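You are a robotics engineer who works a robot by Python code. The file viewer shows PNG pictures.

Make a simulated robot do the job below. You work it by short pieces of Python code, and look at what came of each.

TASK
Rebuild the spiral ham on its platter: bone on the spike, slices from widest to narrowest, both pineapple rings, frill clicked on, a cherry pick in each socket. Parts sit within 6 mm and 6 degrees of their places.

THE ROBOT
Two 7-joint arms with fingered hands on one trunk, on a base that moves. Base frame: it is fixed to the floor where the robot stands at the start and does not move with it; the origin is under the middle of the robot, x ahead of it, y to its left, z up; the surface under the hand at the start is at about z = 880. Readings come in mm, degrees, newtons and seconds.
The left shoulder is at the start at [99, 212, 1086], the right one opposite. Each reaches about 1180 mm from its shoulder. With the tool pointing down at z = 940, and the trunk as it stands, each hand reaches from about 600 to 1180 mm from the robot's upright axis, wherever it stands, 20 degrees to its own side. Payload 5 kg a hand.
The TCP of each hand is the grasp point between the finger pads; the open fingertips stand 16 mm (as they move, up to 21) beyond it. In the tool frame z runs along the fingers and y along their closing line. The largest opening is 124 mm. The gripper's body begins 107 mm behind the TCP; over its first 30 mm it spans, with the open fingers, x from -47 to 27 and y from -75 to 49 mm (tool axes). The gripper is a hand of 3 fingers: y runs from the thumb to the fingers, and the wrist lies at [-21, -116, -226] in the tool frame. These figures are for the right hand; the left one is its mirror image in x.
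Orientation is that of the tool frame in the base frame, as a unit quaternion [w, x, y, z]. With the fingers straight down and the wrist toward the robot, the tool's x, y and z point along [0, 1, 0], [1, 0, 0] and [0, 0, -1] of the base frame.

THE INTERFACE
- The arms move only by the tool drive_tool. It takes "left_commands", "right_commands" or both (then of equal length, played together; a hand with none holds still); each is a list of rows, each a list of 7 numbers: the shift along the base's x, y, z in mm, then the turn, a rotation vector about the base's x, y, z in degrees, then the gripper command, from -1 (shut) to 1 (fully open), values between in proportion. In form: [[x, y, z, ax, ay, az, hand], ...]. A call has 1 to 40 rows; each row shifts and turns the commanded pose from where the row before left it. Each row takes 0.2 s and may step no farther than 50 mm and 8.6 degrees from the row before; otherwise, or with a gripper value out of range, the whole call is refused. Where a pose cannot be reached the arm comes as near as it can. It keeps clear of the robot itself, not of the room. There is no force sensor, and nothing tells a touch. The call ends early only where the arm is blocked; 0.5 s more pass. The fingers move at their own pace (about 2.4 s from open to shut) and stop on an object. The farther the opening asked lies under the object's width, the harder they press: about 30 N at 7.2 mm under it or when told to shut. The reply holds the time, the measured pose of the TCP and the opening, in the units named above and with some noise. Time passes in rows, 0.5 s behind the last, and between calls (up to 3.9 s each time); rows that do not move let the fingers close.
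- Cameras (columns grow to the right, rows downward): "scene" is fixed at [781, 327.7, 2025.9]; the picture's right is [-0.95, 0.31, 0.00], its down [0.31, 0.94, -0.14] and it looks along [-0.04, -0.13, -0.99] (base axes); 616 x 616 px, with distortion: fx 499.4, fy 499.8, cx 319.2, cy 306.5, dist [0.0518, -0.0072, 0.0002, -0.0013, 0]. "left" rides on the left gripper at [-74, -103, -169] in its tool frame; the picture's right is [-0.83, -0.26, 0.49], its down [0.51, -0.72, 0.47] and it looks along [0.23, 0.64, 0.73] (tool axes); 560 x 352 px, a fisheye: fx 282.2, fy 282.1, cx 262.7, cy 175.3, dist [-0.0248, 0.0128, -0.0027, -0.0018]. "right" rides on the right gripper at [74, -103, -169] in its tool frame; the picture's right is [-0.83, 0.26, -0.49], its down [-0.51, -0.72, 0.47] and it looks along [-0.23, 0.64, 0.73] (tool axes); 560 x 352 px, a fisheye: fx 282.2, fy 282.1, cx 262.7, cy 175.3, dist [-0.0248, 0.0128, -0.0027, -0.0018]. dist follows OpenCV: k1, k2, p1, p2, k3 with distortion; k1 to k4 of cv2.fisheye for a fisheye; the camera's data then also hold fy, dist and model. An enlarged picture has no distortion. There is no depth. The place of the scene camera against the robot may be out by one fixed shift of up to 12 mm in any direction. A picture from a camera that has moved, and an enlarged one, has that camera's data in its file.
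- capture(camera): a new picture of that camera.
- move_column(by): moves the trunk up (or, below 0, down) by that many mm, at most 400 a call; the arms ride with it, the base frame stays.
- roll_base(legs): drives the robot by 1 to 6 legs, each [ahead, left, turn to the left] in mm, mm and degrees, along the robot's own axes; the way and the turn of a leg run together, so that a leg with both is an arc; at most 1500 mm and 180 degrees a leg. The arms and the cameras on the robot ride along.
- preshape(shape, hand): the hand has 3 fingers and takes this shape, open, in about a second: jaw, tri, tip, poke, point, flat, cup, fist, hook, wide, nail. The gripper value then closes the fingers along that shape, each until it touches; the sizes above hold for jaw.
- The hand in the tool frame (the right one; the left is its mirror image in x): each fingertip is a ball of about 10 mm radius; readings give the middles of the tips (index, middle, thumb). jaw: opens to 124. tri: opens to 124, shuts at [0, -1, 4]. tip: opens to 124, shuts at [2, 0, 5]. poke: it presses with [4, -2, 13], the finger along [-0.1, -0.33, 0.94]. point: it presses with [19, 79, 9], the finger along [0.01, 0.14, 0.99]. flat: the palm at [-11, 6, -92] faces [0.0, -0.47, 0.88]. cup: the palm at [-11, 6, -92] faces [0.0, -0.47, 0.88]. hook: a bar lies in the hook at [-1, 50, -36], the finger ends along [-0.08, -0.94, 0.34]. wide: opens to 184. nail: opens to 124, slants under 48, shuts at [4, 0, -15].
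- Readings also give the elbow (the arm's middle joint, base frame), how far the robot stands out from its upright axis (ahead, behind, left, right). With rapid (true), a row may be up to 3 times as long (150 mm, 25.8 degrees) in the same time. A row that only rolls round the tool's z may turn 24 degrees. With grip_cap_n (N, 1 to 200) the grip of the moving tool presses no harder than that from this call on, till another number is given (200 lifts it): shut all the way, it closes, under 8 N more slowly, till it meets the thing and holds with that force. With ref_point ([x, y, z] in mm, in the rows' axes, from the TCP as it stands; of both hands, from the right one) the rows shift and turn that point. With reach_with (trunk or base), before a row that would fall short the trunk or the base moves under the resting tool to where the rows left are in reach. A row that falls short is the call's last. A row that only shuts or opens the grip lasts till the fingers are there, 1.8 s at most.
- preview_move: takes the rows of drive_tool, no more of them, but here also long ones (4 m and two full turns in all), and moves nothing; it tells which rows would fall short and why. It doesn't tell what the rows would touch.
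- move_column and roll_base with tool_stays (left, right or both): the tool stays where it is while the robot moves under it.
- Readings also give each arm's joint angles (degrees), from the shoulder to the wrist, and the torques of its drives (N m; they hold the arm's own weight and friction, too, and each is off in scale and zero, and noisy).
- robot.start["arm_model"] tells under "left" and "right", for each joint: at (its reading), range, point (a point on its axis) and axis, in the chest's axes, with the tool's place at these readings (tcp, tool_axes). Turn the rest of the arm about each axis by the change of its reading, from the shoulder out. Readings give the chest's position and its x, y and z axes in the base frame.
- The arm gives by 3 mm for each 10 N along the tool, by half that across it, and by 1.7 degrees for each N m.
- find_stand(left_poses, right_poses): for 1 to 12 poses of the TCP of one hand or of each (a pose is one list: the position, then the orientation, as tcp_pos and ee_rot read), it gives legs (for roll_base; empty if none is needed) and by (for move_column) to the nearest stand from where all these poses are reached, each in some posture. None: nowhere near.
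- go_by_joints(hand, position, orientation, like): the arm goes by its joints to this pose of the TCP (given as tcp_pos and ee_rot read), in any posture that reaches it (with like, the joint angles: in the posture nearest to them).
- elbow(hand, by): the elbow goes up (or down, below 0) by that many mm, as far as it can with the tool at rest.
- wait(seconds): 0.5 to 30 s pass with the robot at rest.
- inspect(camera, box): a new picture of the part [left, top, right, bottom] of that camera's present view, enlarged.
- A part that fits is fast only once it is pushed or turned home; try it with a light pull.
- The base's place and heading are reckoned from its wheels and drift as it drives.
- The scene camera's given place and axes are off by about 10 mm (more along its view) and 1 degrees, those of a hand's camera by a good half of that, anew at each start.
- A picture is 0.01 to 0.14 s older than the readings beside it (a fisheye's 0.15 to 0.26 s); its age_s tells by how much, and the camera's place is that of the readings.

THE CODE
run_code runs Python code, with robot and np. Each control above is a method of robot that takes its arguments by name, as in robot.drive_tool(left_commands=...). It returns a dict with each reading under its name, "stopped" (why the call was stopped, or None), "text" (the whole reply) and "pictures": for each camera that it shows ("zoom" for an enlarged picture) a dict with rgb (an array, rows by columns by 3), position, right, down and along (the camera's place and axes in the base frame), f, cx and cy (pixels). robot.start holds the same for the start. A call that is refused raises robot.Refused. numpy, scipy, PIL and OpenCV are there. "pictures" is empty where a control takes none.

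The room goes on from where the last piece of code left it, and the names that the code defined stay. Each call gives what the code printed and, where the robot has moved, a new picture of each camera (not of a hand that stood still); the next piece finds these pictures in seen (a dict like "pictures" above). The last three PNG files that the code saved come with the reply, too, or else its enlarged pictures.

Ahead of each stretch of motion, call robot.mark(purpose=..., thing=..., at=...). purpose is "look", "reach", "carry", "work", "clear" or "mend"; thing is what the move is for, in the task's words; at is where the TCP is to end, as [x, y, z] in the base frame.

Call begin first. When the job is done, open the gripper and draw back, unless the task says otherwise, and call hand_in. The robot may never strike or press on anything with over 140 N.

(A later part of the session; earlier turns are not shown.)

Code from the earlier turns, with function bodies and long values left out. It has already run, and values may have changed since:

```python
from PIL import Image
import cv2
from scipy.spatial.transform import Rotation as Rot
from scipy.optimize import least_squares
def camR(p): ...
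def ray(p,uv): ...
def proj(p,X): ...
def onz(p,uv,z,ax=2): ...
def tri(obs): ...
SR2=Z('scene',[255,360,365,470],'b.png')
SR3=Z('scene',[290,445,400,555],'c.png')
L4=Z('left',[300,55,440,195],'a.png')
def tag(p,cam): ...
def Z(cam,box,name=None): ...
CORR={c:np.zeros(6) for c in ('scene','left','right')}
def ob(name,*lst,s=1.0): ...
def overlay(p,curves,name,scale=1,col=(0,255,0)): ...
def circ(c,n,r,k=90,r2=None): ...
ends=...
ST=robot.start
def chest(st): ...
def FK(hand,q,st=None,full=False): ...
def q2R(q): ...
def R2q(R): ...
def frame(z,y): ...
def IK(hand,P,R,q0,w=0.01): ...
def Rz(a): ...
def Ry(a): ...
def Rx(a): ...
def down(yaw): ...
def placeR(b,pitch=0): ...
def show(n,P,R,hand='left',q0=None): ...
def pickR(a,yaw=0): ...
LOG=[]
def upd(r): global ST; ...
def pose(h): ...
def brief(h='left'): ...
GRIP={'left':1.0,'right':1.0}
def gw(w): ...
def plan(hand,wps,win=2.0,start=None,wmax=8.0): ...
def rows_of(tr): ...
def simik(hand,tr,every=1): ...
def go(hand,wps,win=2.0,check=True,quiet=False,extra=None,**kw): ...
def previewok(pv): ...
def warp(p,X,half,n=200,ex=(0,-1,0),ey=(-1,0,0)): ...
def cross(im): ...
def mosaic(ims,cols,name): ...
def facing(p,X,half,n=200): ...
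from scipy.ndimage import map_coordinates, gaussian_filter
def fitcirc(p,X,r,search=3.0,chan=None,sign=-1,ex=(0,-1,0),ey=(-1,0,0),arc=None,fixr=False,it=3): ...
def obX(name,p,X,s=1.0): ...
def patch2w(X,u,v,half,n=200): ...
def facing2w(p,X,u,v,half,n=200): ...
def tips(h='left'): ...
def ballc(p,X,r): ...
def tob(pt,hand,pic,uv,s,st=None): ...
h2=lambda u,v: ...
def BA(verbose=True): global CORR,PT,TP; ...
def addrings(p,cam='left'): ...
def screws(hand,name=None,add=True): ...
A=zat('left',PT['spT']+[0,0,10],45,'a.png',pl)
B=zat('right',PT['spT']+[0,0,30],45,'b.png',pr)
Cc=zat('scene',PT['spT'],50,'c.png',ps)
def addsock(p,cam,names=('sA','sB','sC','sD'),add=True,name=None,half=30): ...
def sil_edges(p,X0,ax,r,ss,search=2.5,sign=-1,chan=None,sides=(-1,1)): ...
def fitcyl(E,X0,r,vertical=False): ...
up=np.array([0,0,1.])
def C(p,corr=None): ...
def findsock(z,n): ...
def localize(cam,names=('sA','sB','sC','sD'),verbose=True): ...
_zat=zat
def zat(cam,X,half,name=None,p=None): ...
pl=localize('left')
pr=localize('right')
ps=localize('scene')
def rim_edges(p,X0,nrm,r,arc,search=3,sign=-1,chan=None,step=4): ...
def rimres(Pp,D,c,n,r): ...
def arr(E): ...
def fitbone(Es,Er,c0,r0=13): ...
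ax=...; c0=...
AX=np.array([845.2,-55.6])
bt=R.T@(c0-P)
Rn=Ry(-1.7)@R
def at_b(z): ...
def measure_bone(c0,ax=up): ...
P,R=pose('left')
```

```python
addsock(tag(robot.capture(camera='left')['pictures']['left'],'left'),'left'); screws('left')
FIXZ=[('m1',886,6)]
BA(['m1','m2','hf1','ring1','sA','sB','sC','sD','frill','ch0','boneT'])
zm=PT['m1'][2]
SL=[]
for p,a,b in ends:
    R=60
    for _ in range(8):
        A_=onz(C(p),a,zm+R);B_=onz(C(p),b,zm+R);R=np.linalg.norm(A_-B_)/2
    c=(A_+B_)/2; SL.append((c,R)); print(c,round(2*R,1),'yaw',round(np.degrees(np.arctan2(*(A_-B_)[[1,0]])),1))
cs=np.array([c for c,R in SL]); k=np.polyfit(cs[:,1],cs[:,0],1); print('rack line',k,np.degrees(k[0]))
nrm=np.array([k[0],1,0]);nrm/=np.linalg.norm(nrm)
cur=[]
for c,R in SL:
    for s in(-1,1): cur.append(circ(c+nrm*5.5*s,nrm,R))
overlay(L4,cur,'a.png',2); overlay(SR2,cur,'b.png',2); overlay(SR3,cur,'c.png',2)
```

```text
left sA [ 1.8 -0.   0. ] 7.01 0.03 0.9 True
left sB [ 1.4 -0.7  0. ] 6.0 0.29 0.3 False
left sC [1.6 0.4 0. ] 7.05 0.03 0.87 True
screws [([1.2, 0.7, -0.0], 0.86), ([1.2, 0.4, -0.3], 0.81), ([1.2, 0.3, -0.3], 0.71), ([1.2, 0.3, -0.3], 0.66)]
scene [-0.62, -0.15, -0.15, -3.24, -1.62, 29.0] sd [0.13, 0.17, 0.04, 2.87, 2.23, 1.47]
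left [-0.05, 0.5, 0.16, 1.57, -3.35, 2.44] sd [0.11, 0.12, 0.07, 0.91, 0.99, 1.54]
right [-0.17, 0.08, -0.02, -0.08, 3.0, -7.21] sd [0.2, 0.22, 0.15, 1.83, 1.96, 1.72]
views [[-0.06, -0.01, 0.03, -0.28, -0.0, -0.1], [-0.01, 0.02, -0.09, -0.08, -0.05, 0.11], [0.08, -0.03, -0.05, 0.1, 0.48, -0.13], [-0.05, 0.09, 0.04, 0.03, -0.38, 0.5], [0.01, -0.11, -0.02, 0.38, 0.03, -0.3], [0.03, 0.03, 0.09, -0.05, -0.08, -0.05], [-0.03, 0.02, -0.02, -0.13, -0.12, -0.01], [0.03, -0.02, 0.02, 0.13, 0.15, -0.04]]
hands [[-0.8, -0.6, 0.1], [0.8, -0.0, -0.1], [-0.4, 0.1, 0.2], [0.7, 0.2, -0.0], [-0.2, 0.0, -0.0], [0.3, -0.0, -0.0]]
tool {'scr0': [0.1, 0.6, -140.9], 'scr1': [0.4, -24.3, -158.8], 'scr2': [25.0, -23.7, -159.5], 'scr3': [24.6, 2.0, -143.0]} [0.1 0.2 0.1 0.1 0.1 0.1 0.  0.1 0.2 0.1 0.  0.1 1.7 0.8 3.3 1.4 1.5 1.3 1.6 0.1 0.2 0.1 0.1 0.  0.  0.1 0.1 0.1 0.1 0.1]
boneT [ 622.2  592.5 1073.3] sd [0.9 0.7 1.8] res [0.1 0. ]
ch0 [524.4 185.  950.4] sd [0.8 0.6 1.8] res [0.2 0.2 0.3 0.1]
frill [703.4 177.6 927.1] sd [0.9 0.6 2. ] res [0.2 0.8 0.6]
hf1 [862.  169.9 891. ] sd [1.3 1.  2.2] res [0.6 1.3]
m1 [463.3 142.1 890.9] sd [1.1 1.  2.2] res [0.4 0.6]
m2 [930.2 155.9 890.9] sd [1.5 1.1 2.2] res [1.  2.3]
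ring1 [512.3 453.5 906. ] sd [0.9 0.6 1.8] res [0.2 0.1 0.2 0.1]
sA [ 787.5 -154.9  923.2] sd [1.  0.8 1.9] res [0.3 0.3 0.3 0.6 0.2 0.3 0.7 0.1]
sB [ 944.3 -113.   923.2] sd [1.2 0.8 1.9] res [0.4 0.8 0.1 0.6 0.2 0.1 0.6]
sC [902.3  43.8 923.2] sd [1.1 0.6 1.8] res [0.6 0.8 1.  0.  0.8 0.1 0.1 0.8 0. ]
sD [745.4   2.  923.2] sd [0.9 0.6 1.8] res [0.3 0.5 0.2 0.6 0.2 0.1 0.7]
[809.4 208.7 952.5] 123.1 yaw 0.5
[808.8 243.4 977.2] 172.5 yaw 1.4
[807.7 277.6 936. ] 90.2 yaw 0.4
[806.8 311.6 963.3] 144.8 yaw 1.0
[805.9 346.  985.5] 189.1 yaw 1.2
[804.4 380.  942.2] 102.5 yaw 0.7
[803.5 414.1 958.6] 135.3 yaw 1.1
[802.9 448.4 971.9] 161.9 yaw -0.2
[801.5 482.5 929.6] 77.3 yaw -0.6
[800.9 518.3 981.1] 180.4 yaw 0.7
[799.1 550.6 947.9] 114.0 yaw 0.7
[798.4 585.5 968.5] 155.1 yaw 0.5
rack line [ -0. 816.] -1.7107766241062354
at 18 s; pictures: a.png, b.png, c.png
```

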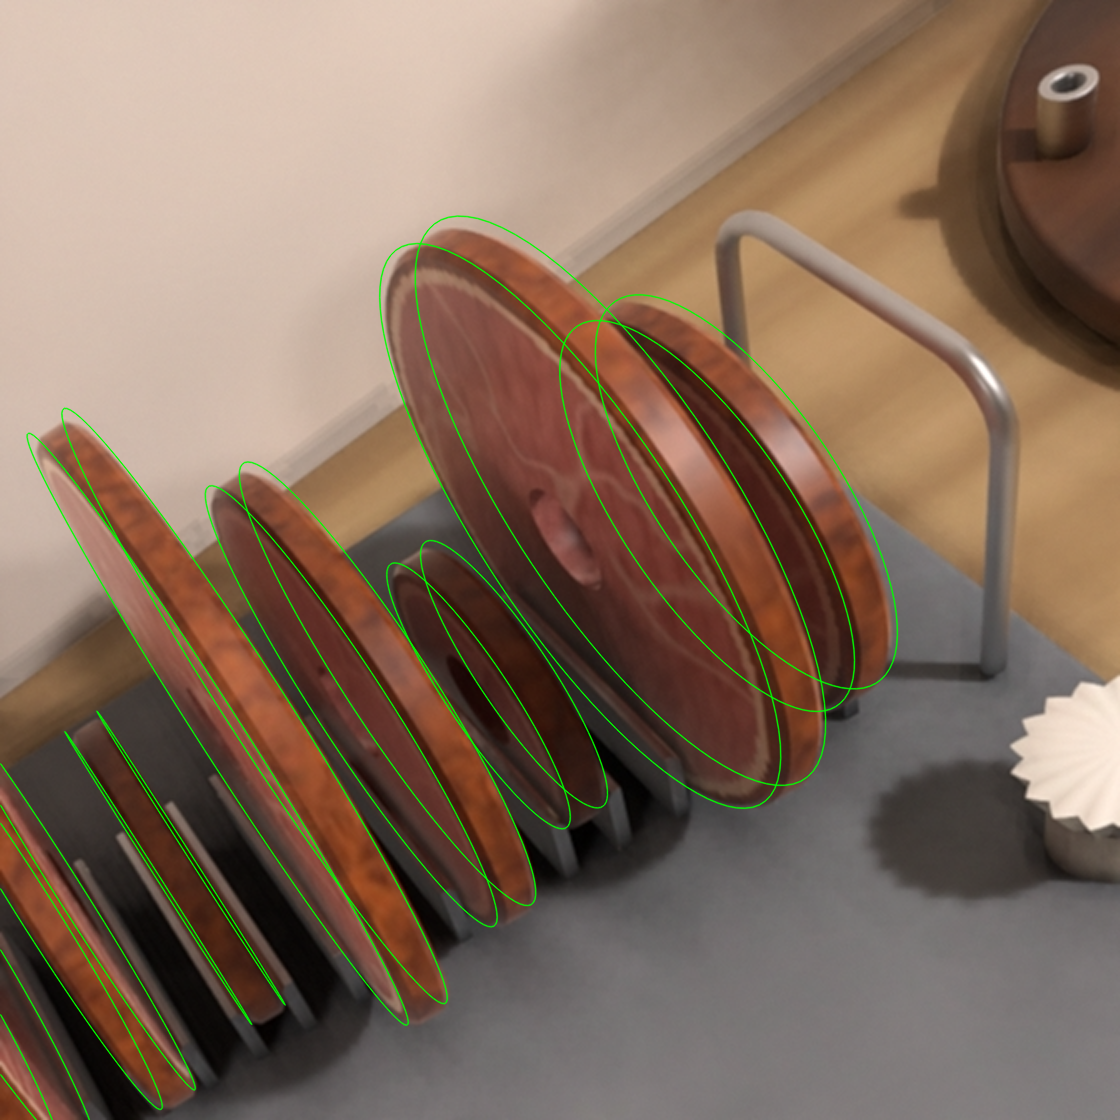

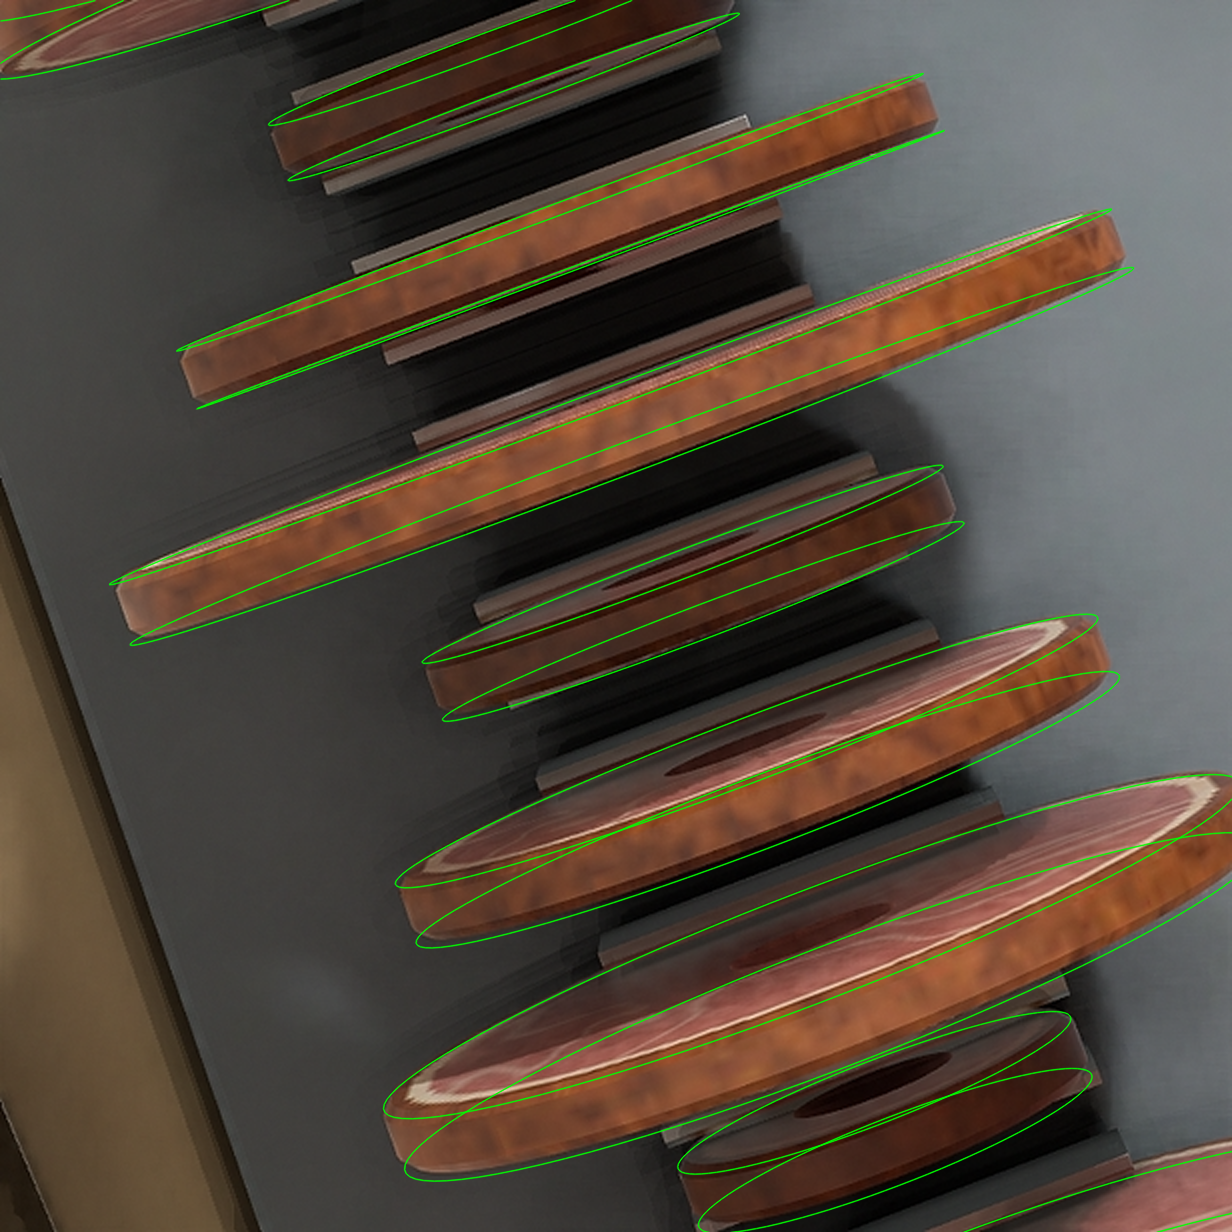

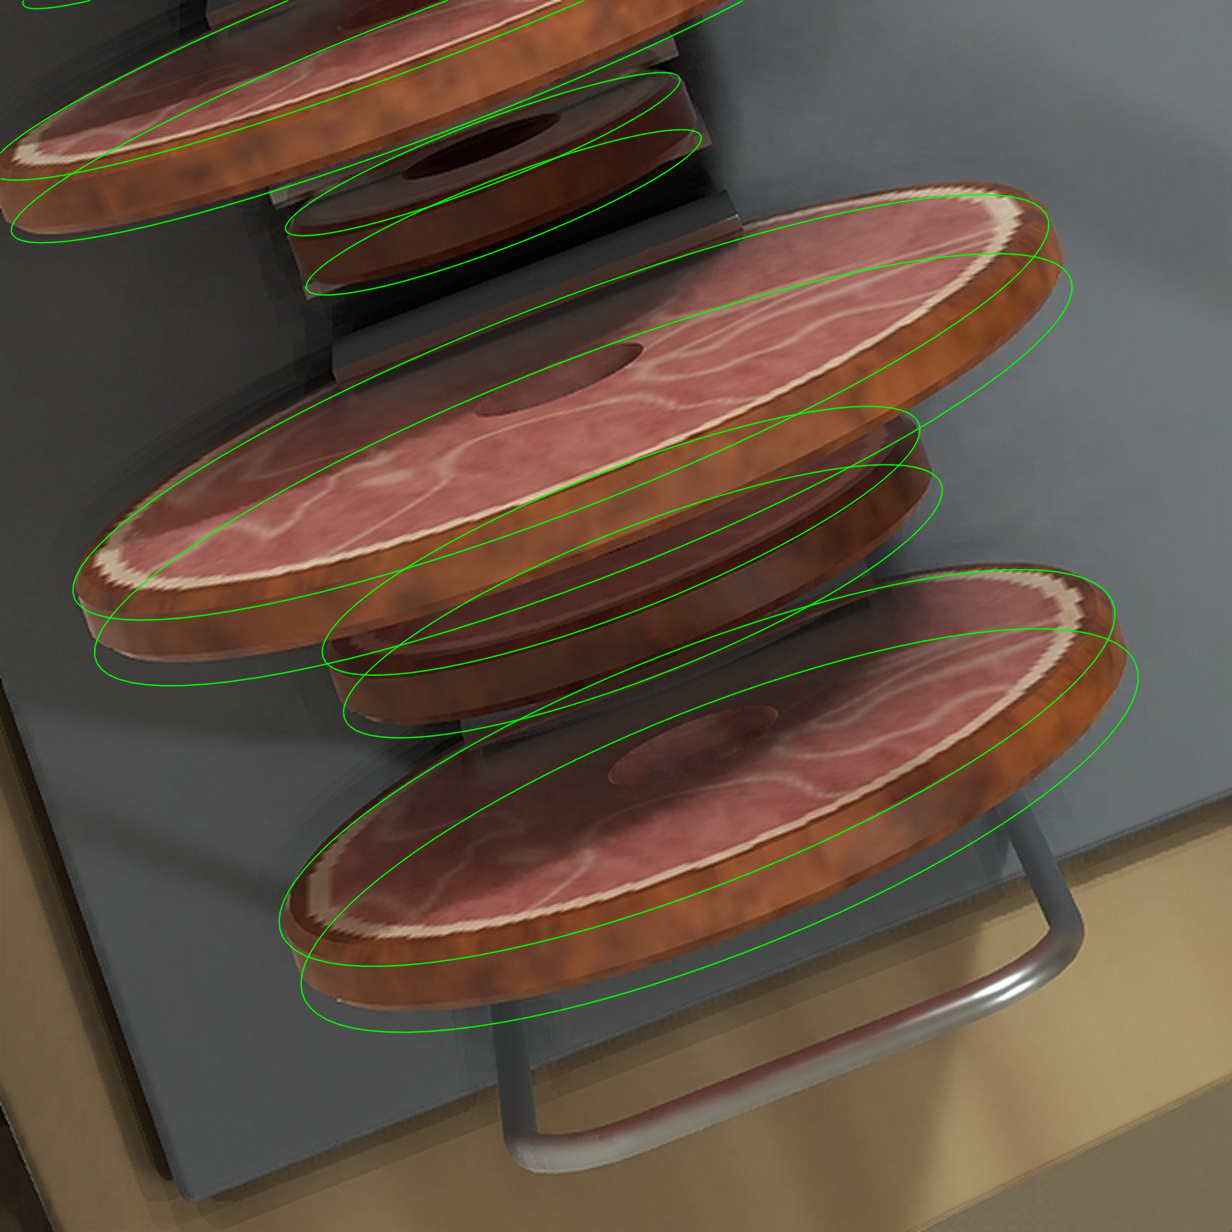

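```python
ZM=888.5; RY=1.6
DIA=[123.3,172.5,90.3,145,189.3,102.6,135.4,162,77.4,180.4,114,154.5]
SC=[np.array([815.6-0.029*(209+34.1*i),209+34.1*i,ZM+DIA[i]/2]) for i in range(12)]
ORDER=list(np.argsort(DIA)[::-1]); print(ORDER)
def grasp(i,a=60,depth=17.5):
    R=pickR(a,RY); d=DIA[i]/2-depth
    return SC[i]-R@np.array([2.0,0,d]),R,d
Pg,Rg,d=grasp(4)
P,R=pose('left')
wps=[(P+[0,0,4],R,gw(48),10,3),(P+[0,0,80],R,gw(48),25),([790,120,1140],Rot.from_matrix(np.array([R,Rg])).mean().as_matrix(),gw(40),45),(Pg-Rg[:,2]*75+[0,-25,0],Rg,gw(36),45),(Pg-Rg[:,2]*45,Rg,gw(36),20)]
tr=plan('left',wps); simik('left',tr,3)
q=show('grasp',Pg,Rg,q0=np.array([85,45,-35,105,80,-70,-55]))
for b in (5,-10,-25):
    for z,pt in((1105,0),(940,8)):
        R=placeR(b,pt); show('place %d %d'%(b,z),np.r_[AX,z]-77*R[:,2],R,q0=q)
```

```text
[np.int64(4), np.int64(9), np.int64(1), np.int64(7), np.int64(11), np.int64(3), np.int64(6), np.int64(0), np.int64(10), np.int64(5), np.int64(2), np.int64(8)]
0 [ 841.4  -54.  1039.7] -1.0 [ 94.5  17.6 -47.   87.5  55.3 -83.    6.1] 0.0 elb [ 507.7  332.6 1050.9]
3 [ 841.4  -54.  1042.3] -0.24 [ 94.6  17.6 -46.9  87.5  55.4 -83.2   6.1] 0.0 elb [ 508.4  332.3 1052.4]
6 [ 841.4  -54.  1091.6] -0.23 [ 98.3  16.8 -45.8  86.5  57.2 -86.3   6.5] 0.0 elb [ 519.8  325.9 1080.5]
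9 [ 818.3   24.3 1128.8] -0.32 [ 98.1  24.7 -42.2  93.8  63.7 -87.7  -5.1] 0.0 elb [ 500.3  390.8 1087.5]
12 [ 780.4  150.6 1135.7] -0.38 [ 92.7  38.2 -35.3 102.8  74.5 -86.1 -26.8] 0.0 elb [ 437.   492.1 1074.9]
15 [ 741.   276.3 1119.4] -0.42 [ 82.8  51.5 -25.8 106.9  86.7 -83.3 -51.7] 0.0 elb [ 344.6  577.5 1063.4]
18 [ 740.8  340.3 1091.3] -0.42 [ 76.5  56.3 -21.5 104.2  91.5 -81.4 -65.2] 0.0 elb [ 302.   603.2 1057.9]
19 [ 742.8  343.6 1087.9] -0.42 [ 76.2  56.3 -21.4 103.7  91.6 -81.3 -65.9] 0.0 elb [ 300.9  603.5 1057. ]
grasp [ 77.5  58.  -28.7 100.7  92.7 -74.9 -69.2] 0.0 elbow [ 297.1  609.2 1065.8]
place 5 1105 [ 110.6   19.1  -81.4  113.2   31.5 -101.6  -91.8] 0.0 elbow [ 534.6  335.3 1159.2]
place 5 940 [ 99.4  19.4 -84.2 108.8  27.3 -95.5 -91.6] 0.0 elbow [ 512.9  337.5 1069. ]
place -10 1105 [ 104.7   27.9  -74.7  119.7   31.6  -89.8 -107.2] 0.0 elbow [ 502.9  405.7 1121.7]
place -10 940 [  94.5   27.8  -78.7  114.8   27.5  -84.4 -107.6] 0.0 elbow [ 478.6  404.5 1045.1]
place -25 1105 [  98.8   35.7  -67.1  121.5   38.4  -76.  -125.2] 0.0 elbow [ 462.6  465.3 1093.1]
place -25 940 [  90.2   35.2  -72.6  116.6   33.9  -71.6 -126.3] 0.0 elbow [ 440.5  460.5 1032.2]
at 18 s; pictures: none, as the robot has not moved
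```

```python
def go(hand,wps,win=2.0,check=True,quiet=False,extra=None,pre=None,**kw):
    if pre: GRIP[hand]=pre[-1][6]
    tr=plan(hand,wps,win); rows=(pre or [])+rows_of(tr)+(extra or [])
    assert len(rows)<=40,len(rows)
    if check:
        pv=robot.preview_move(**{hand+'_commands':rows})
        if not previewok(pv): print('PREVIEW:',pv['text']); raise RuntimeError('not in reach')
    r=upd(robot.drive_tool(**{hand+'_commands':rows},**kw)); GRIP[hand]=rows[-1][6]
    if not quiet: print(len(rows),'rows'); brief(hand)
    if r['stopped']: print(r['text']); raise RuntimeError('stopped')
    return r
def G(w): return [0,0,0,0,0,0,gw(w)]
robot.mark(purpose='reach',thing='widest slice',at=Pg.tolist())
P,R=pose('left')
wps=[(P+[0,0,80],R,gw(48),25),([790,120,1140],Rot.from_matrix(np.array([R,Rg])).mean().as_matrix(),gw(40),45),(Pg-Rg[:,2]*75+[0,-25,0],Rg,gw(36),45),(Pg-Rg[:,2]*45,Rg,gw(36),20)]
go('left',wps,pre=[G(48)])
print(Pg-Rg[:,2]*45)
pl=tag(robot.capture(camera='left')['pictures']['left'],'left'); ps=tag(robot.capture(camera='scene')['pictures']['scene'],'scene')
NR=Rz(RY)@[0,1,0]
def disc(c,n,R,t=11): return [circ(c+np.array(n)*t/2*s,n,R-1) for s in(-1,1)]+[circ(c+np.array(n)*t/2,n,15)]
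A=zat('left',Pg,90,None,pl); overlay(A,disc(SC[4],NR,DIA[4]/2)+[ballc(A,X,10) for X in tips()],'a.png',2)
Cc=zat('scene',Pg+[-30,0,30],65,None,ps); overlay(Cc,disc(SC[4],NR,DIA[4]/2)+[ballc(Cc,X,10) for X in tips()],'b.png',2)
```

```text
17 rows
t 22.6 stopped None left [ 743.1  344.9 1084.9] z [0.498, 0.016, -0.867] y [0.026, -1.0, -0.003] w 37.4
  q [76.5, 57.6, -23.2, 103.7, 92.5, -79.7, -66.3] elbow [295.3, 607.4, 1066.6] chest [57.4, 1.5, 1230.0] base [1.5, 0.2, -0.1]
[ 742.8  343.6 1087.9]
at 23 s; pictures: scene, left, a.png, b.png
```

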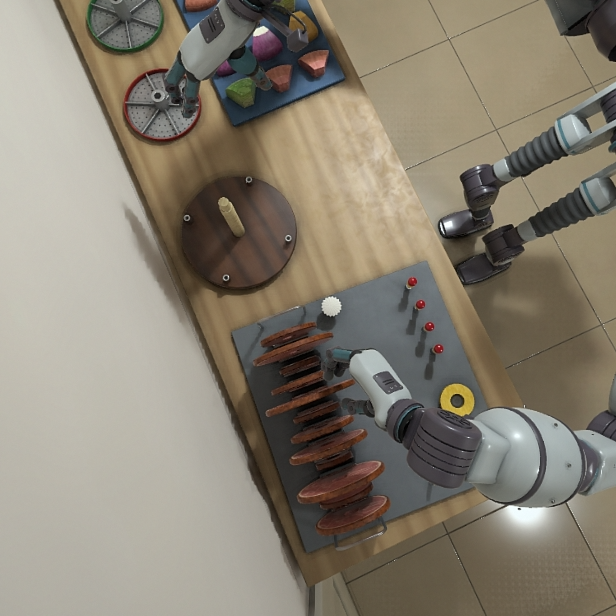

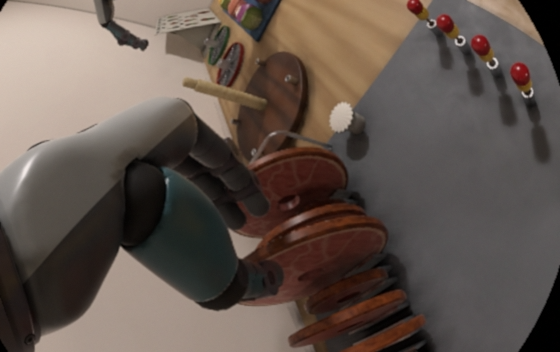

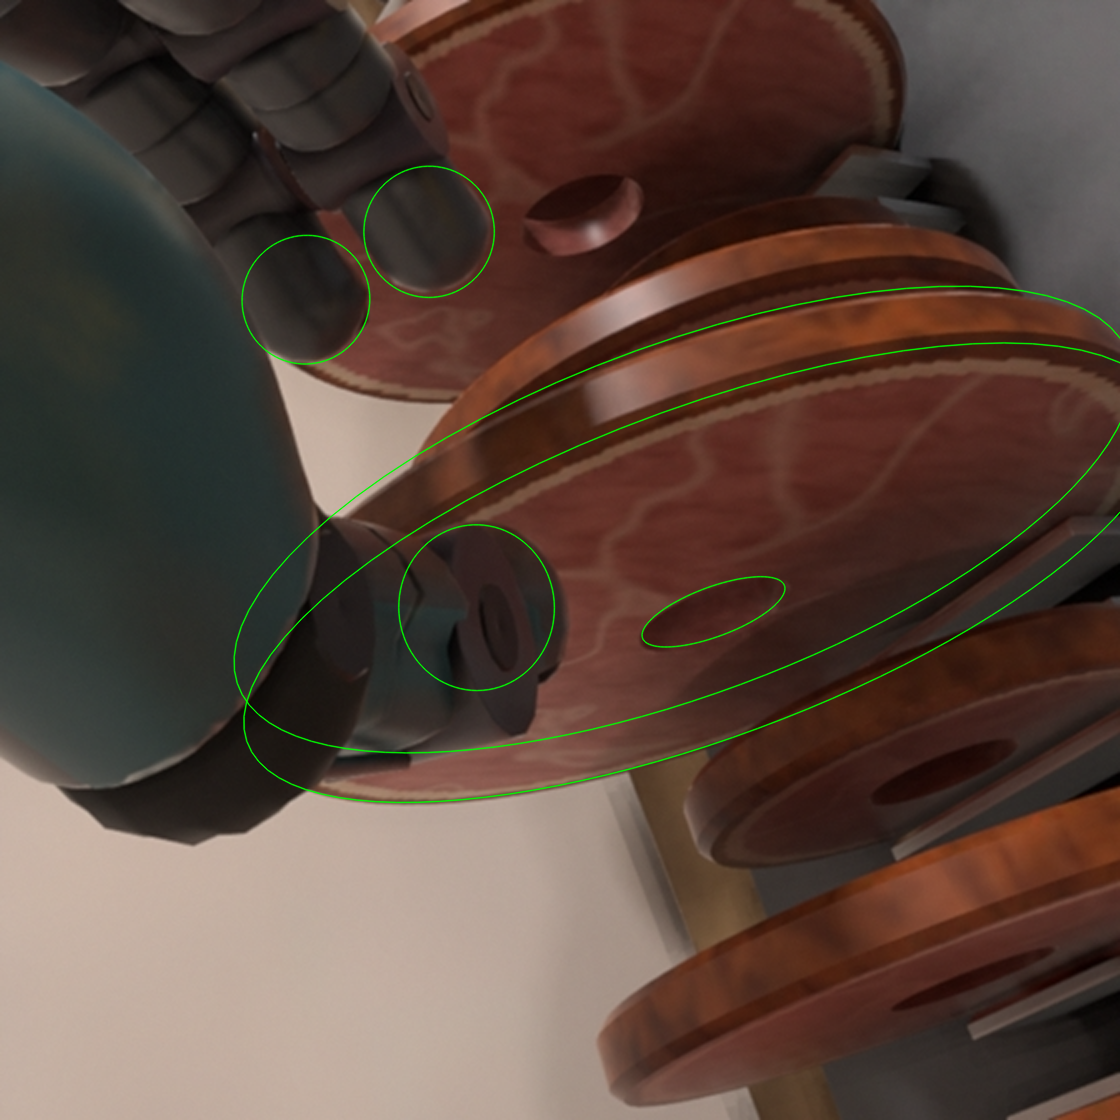

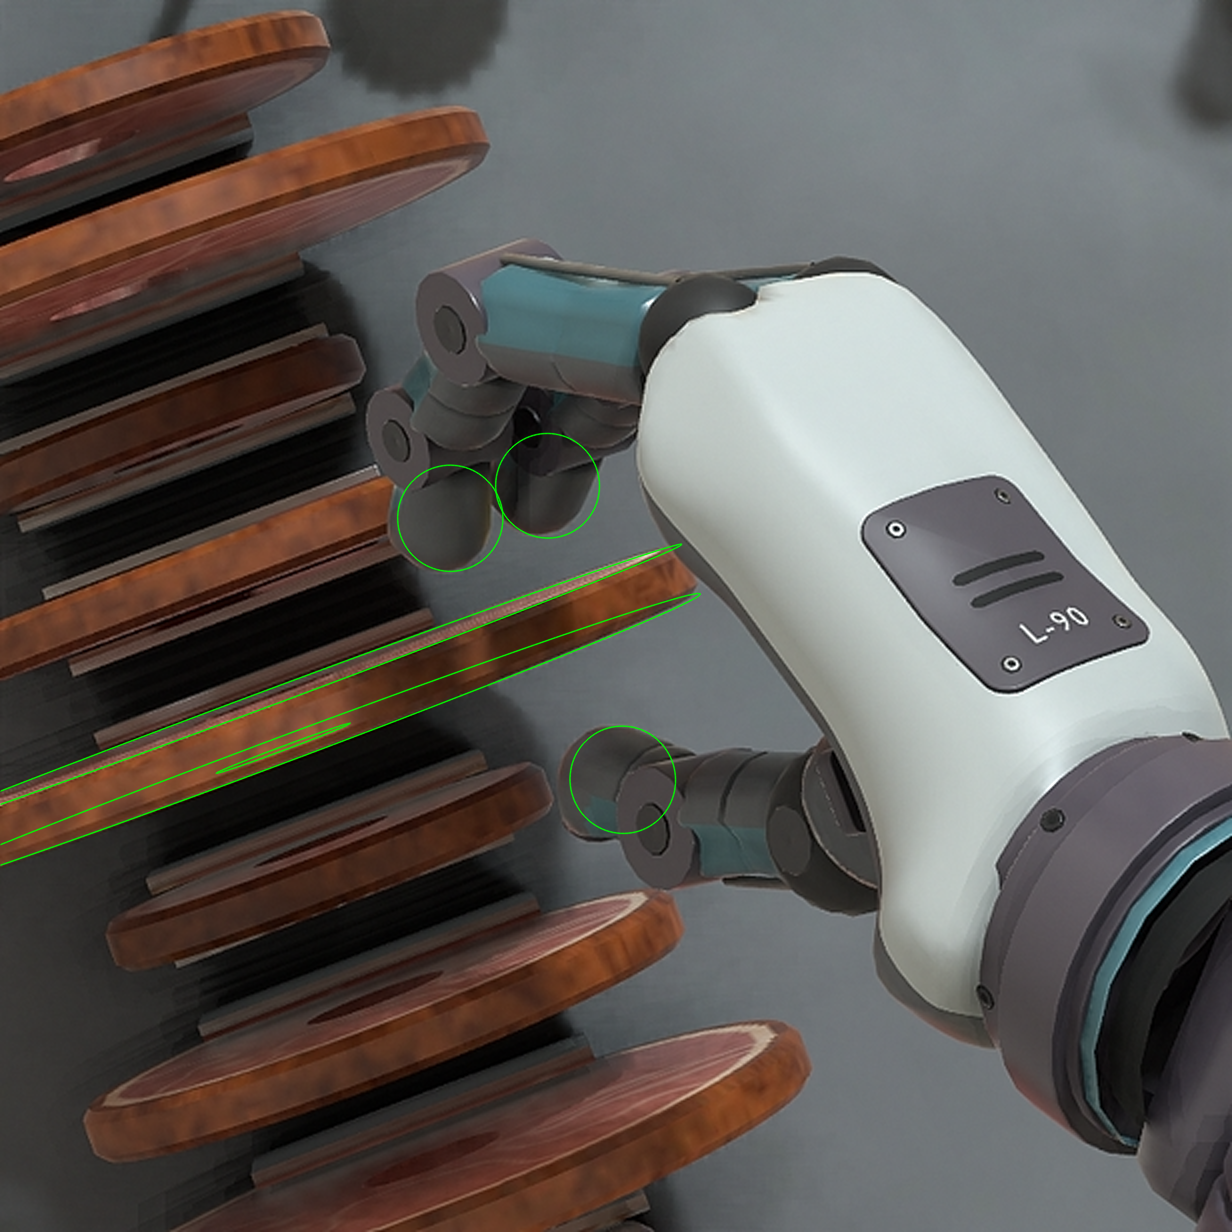

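```python
screws('left'); addsock(pl,'left')
A2=zat('left',np.r_[AX,1000],70,'a.png',pl)
pr=localize('right'); ps=localize('scene')
B2=zat('right',np.r_[AX,1070],35,'b.png',pr); C2=zat('scene',np.r_[AX,1000],50,'c.png',ps)
BA(['m1','sA','sB','sC','sD','frill','ch0','boneT'])
robot.mark(purpose='reach',thing='widest slice',at=Pg.tolist())
go('left',[(Pg,Rg,gw(26),16)],extra=[G(0)])
print(Pg,ST['left_fingertips'])
```

```text
screws [([1.5, 1.2, 2.2], 0.49), ([1.6, 1.0, 2.1], 0.49), ([1.6, 1.1, 2.2], 0.77), ([1.6, 1.2, 2.3], 0.73)]
left sA [ 0.8 -0.3  0. ] 7.1 0.16 0.72 False
left sB [ 1.3 -0.2  0. ] 7.08 0.21 0.53 False
left sC [0.5 0.4 0. ] 7.19 0.17 0.82 False
left sD [0.3 0.2 0. ] 7.1 0.13 0.81 True
right tied to ['sA', 'sB', 'sC', 'sD'] [0.07, 0.05, 0.01, -0.91, 0.38, 0.99] res 0.18
scene tied to ['sA', 'sB', 'sC', 'sD'] [0.01, 0.01, -0.02, 0.0, -0.08, 0.22] res 0.1
scene [-0.56, -0.04, -0.14, -0.84, -2.44, 29.66] sd [0.1, 0.14, 0.04, 2.29, 1.58, 1.15]
left [-0.07, 0.53, 0.15, 2.0, -3.0, 2.41] sd [0.1, 0.11, 0.07, 0.83, 0.84, 1.34]
right [-0.18, 0.08, -0.01, -0.62, 3.14, -7.22] sd [0.2, 0.22, 0.15, 1.76, 1.94, 1.56]
views [[-0.06, -0.0, 0.03, -0.3, 0.01, -0.09], [-0.0, 0.03, -0.08, -0.09, -0.04, 0.13], [0.07, -0.03, -0.05, 0.11, 0.43, -0.12], [-0.05, 0.08, 0.05, 0.07, -0.41, 0.52], [-0.03, -0.02, -0.0, 0.05, -0.08, -0.03], [0.03, -0.1, -0.02, 0.35, 0.1, -0.3], [0.04, 0.04, 0.08, -0.08, -0.01, -0.06], [-0.03, 0.02, -0.02, -0.13, -0.12, -0.02], [0.03, -0.02, 0.02, 0.12, 0.15, -0.04]]
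hands [[-0.9, -0.4, 0.1], [0.8, -0.1, -0.2], [-0.5, 0.0, 0.1], [0.3, 0.3, -0.0], [0.8, 0.0, 0.0], [-0.2, -0.2, 0.1], [0.3, 0.0, -0.0]]
tool {'scr0': [-0.2, -0.3, -140.5], 'scr1': [0.1, -25.2, -158.4], 'scr2': [24.6, -24.6, -159.0], 'scr3': [24.3, 1.0, -142.5]} [0.2 0.2 0.1 0.1 0.1 0.1 0.  0.1 0.1 0.1 0.1 0.1 1.5 0.4 3.7 0.9 0.9 2.1 1.6 0.1 0.2 0.1 0.1 0.  0.1 0.1 0.1 0.1 0.1 0.1 0.1 0.2]
boneT [ 621.6  592.3 1073.5] sd [0.7 0.6 1.6] res [0.1 0.1]
ch0 [524.2 185.2 950.3] sd [0.7 0.6 1.5] res [0.2 0.2 0.3 0.1]
frill [703.1 177.9 927.2] sd [0.8 0.6 1.7] res [0.2 0.8 0.6]
m1 [463.3 142.4 890.8] sd [1. 1. 2.] res [0.4 0.6]
sA [ 787.3 -154.6  923. ] sd [0.8 0.8 1.5] res [0.3 0.4 0.2 0.5 0.2 0.3 0.7 0.1]
sB [ 944.  -112.7  923.1] sd [0.9 0.8 1.5] res [0.4 0.8 0.1 0.6 0.2 0.1 0.6]
sC [902.   44.1 923.1] sd [0.9 0.6 1.5] res [0.6 0.8 1.  0.1 0.8 0.1 0.1 0.8 0. ]
sD [745.2   2.3 923. ] sd [0.7 0.6 1.5] res [0.3 0.5 0.2 0.6 0.2 0.1 0.7 0.1]
6 rows
t 25.2 stopped None left [ 765.8  342.1 1048.4] z [0.498, 0.018, -0.867] y [0.028, -1.0, -0.005] w 6.2
  q [75.2, 55.6, -24.5, 100.9, 90.4, -77.9, -69.1] elbow [305.1, 594.6, 1049.0] chest [57.9, 1.5, 1230.0] base [1.5, 0.2, -0.1]
[ 765.3  344.3 1049. ] [[-8.9, 11.2, 5.0], [14.9, 12.3, 5.4], [0.1, -14.3, 3.9]]
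at 25 s; pictures: scene, left, a.png, b.png, c.png
```

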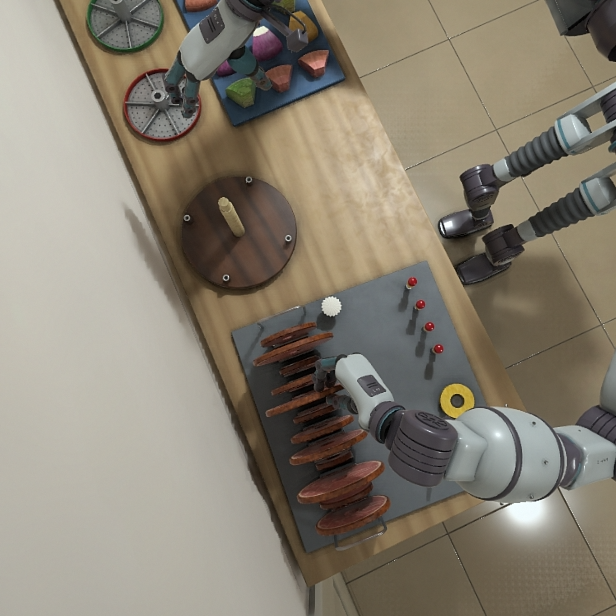

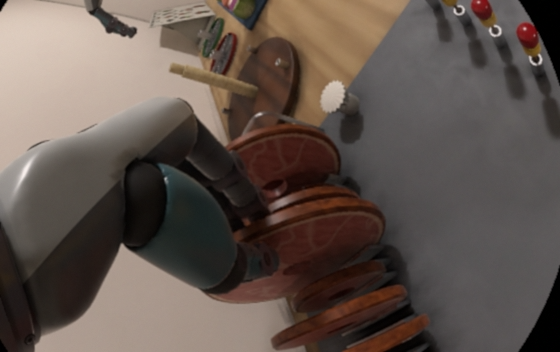

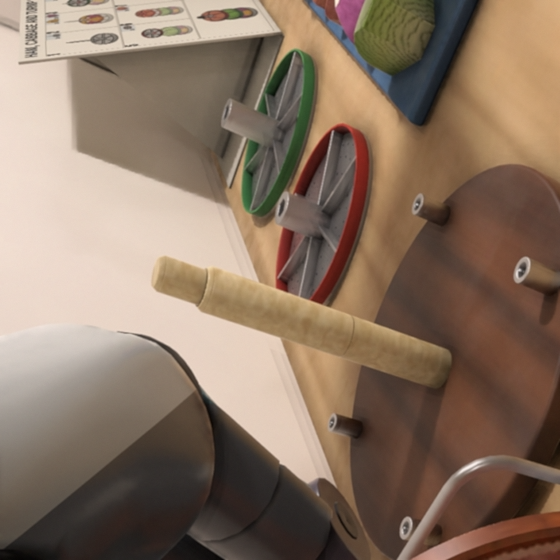

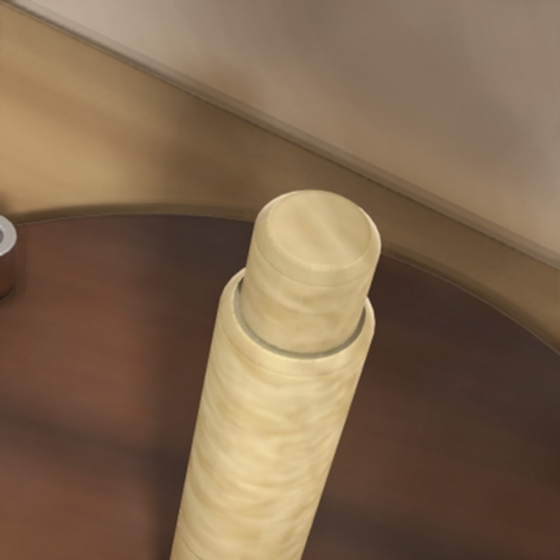

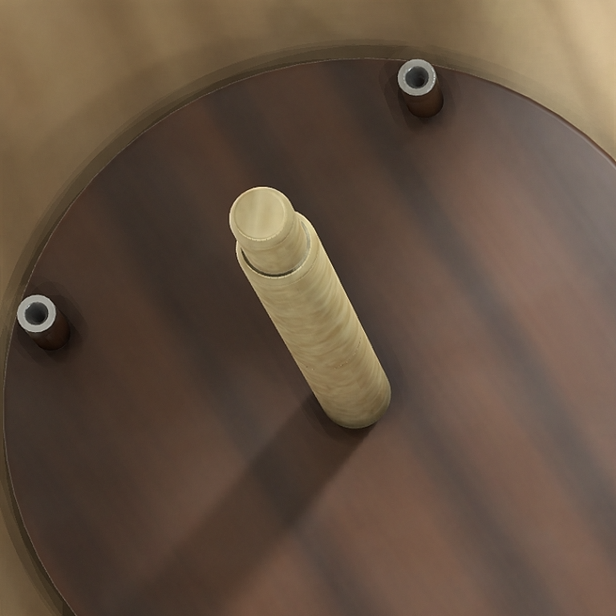

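```python
ob('btop',(B2,(319,227)),(C2,(261,213)),(A2,(158,273)))
BA(['btop','sA'])
ps=tag(robot.capture(camera='scene')['pictures']['scene'],'scene'); pl=tag(robot.capture(camera='left')['pictures']['left'],'left')
P,R=pose('left')
Cf=zat('scene',P-R[:,2]*50,50,None,ps); Af=zat('left',P-R[:,2]*20+R[:,1]*20,75,None,pl)
overlay(Cf,[ballc(Cf,X,10) for X in tips()],'a.png',2); overlay(Af,[ballc(Af,X,10) for X in tips()],'b.png',2)
# profile: the scene picture laid on the plane x_tool=27 (middle finger's outer side)
im=warp(Cf,P+R@np.array([27,0,-50]),90,900,R[:,2],R[:,1]).copy()
for k in range(-80,81,20):
    u=int(450+k*5); cv2.line(im,(0,u),(900,u),(0,255,0) if k==0 else (255,255,0),1); cv2.putText(im,'y%d'%k,(2,u-3),0,0.5,(255,255,255))
for k in range(-120,41,20):
    u=int(450+(k+50)*5); cv2.line(im,(u,0),(u,900),(0,255,0) if k==0 else (255,255,0),1); cv2.putText(im,'z%d'%k,(u+2,14),0,0.5,(255,255,255))
Image.fromarray(im).save('c.png')
```

```text
scene [-0.62, -0.17, -0.13, -2.74, -1.72, 29.78] sd [0.1, 0.13, 0.04, 2.18, 1.54, 1.15]
left [-0.11, 0.61, 0.14, 2.41, -2.9, 1.36] sd [0.09, 0.11, 0.06, 0.82, 0.84, 1.27]
right [-0.36, 0.06, -0.1, -1.13, 5.23, -7.8] sd [0.19, 0.2, 0.14, 1.46, 1.73, 1.48]
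views [[-0.05, -0.01, 0.04, -0.31, 0.02, -0.11], [0.0, 0.02, -0.08, -0.09, -0.02, 0.1], [0.06, -0.03, -0.04, 0.1, 0.38, -0.09], [-0.05, 0.08, 0.06, 0.09, -0.44, 0.5], [-0.05, 0.01, -0.02, -0.0, -0.1, -0.09], [0.03, -0.1, -0.02, 0.34, 0.12, -0.28], [0.06, 0.02, 0.08, -0.01, 0.03, -0.0], [-0.06, 0.01, -0.03, -0.09, -0.24, -0.01], [0.06, 0.02, 0.03, -0.09, 0.27, -0.01], [-0.0, -0.03, 0.0, 0.17, 0.02, -0.04]]
hands [[-0.8, -0.5, 0.1], [0.7, -0.1, -0.2], [-0.5, 0.1, 0.1], [0.3, 0.4, -0.0], [0.6, 0.0, 0.0], [-0.2, -0.2, 0.1], [0.4, -0.0, 0.0]]
tool {'scr0': [-0.1, -0.1, -140.3], 'scr1': [0.2, -25.0, -158.2], 'scr2': [24.8, -24.4, -158.8], 'scr3': [24.4, 1.3, -142.3]} [0.1 0.2 0.1 0.1 0.1 0.1 0.  0.1 0.2 0.1 0.1 0.1 1.5 0.4 4.1 0.9 1.  2.1 1.7 0.1 0.2 0.1 0.1 0.  0.1 0.1 0.1 0.1 0.1 0.1 0.1 0.2]
btop [ 844.6  -54.9 1087.7] sd [0.7 0.8 1.6] res [0.2 0.4 0.5]
sA [ 786.7 -154.2  923.9] sd [0.7 0.8 1.5] res [0.3 0.5 0.3 0.6 0.3 0.3 0.6 0.1]
at 25 s; pictures: a.png, b.png, c.png
```

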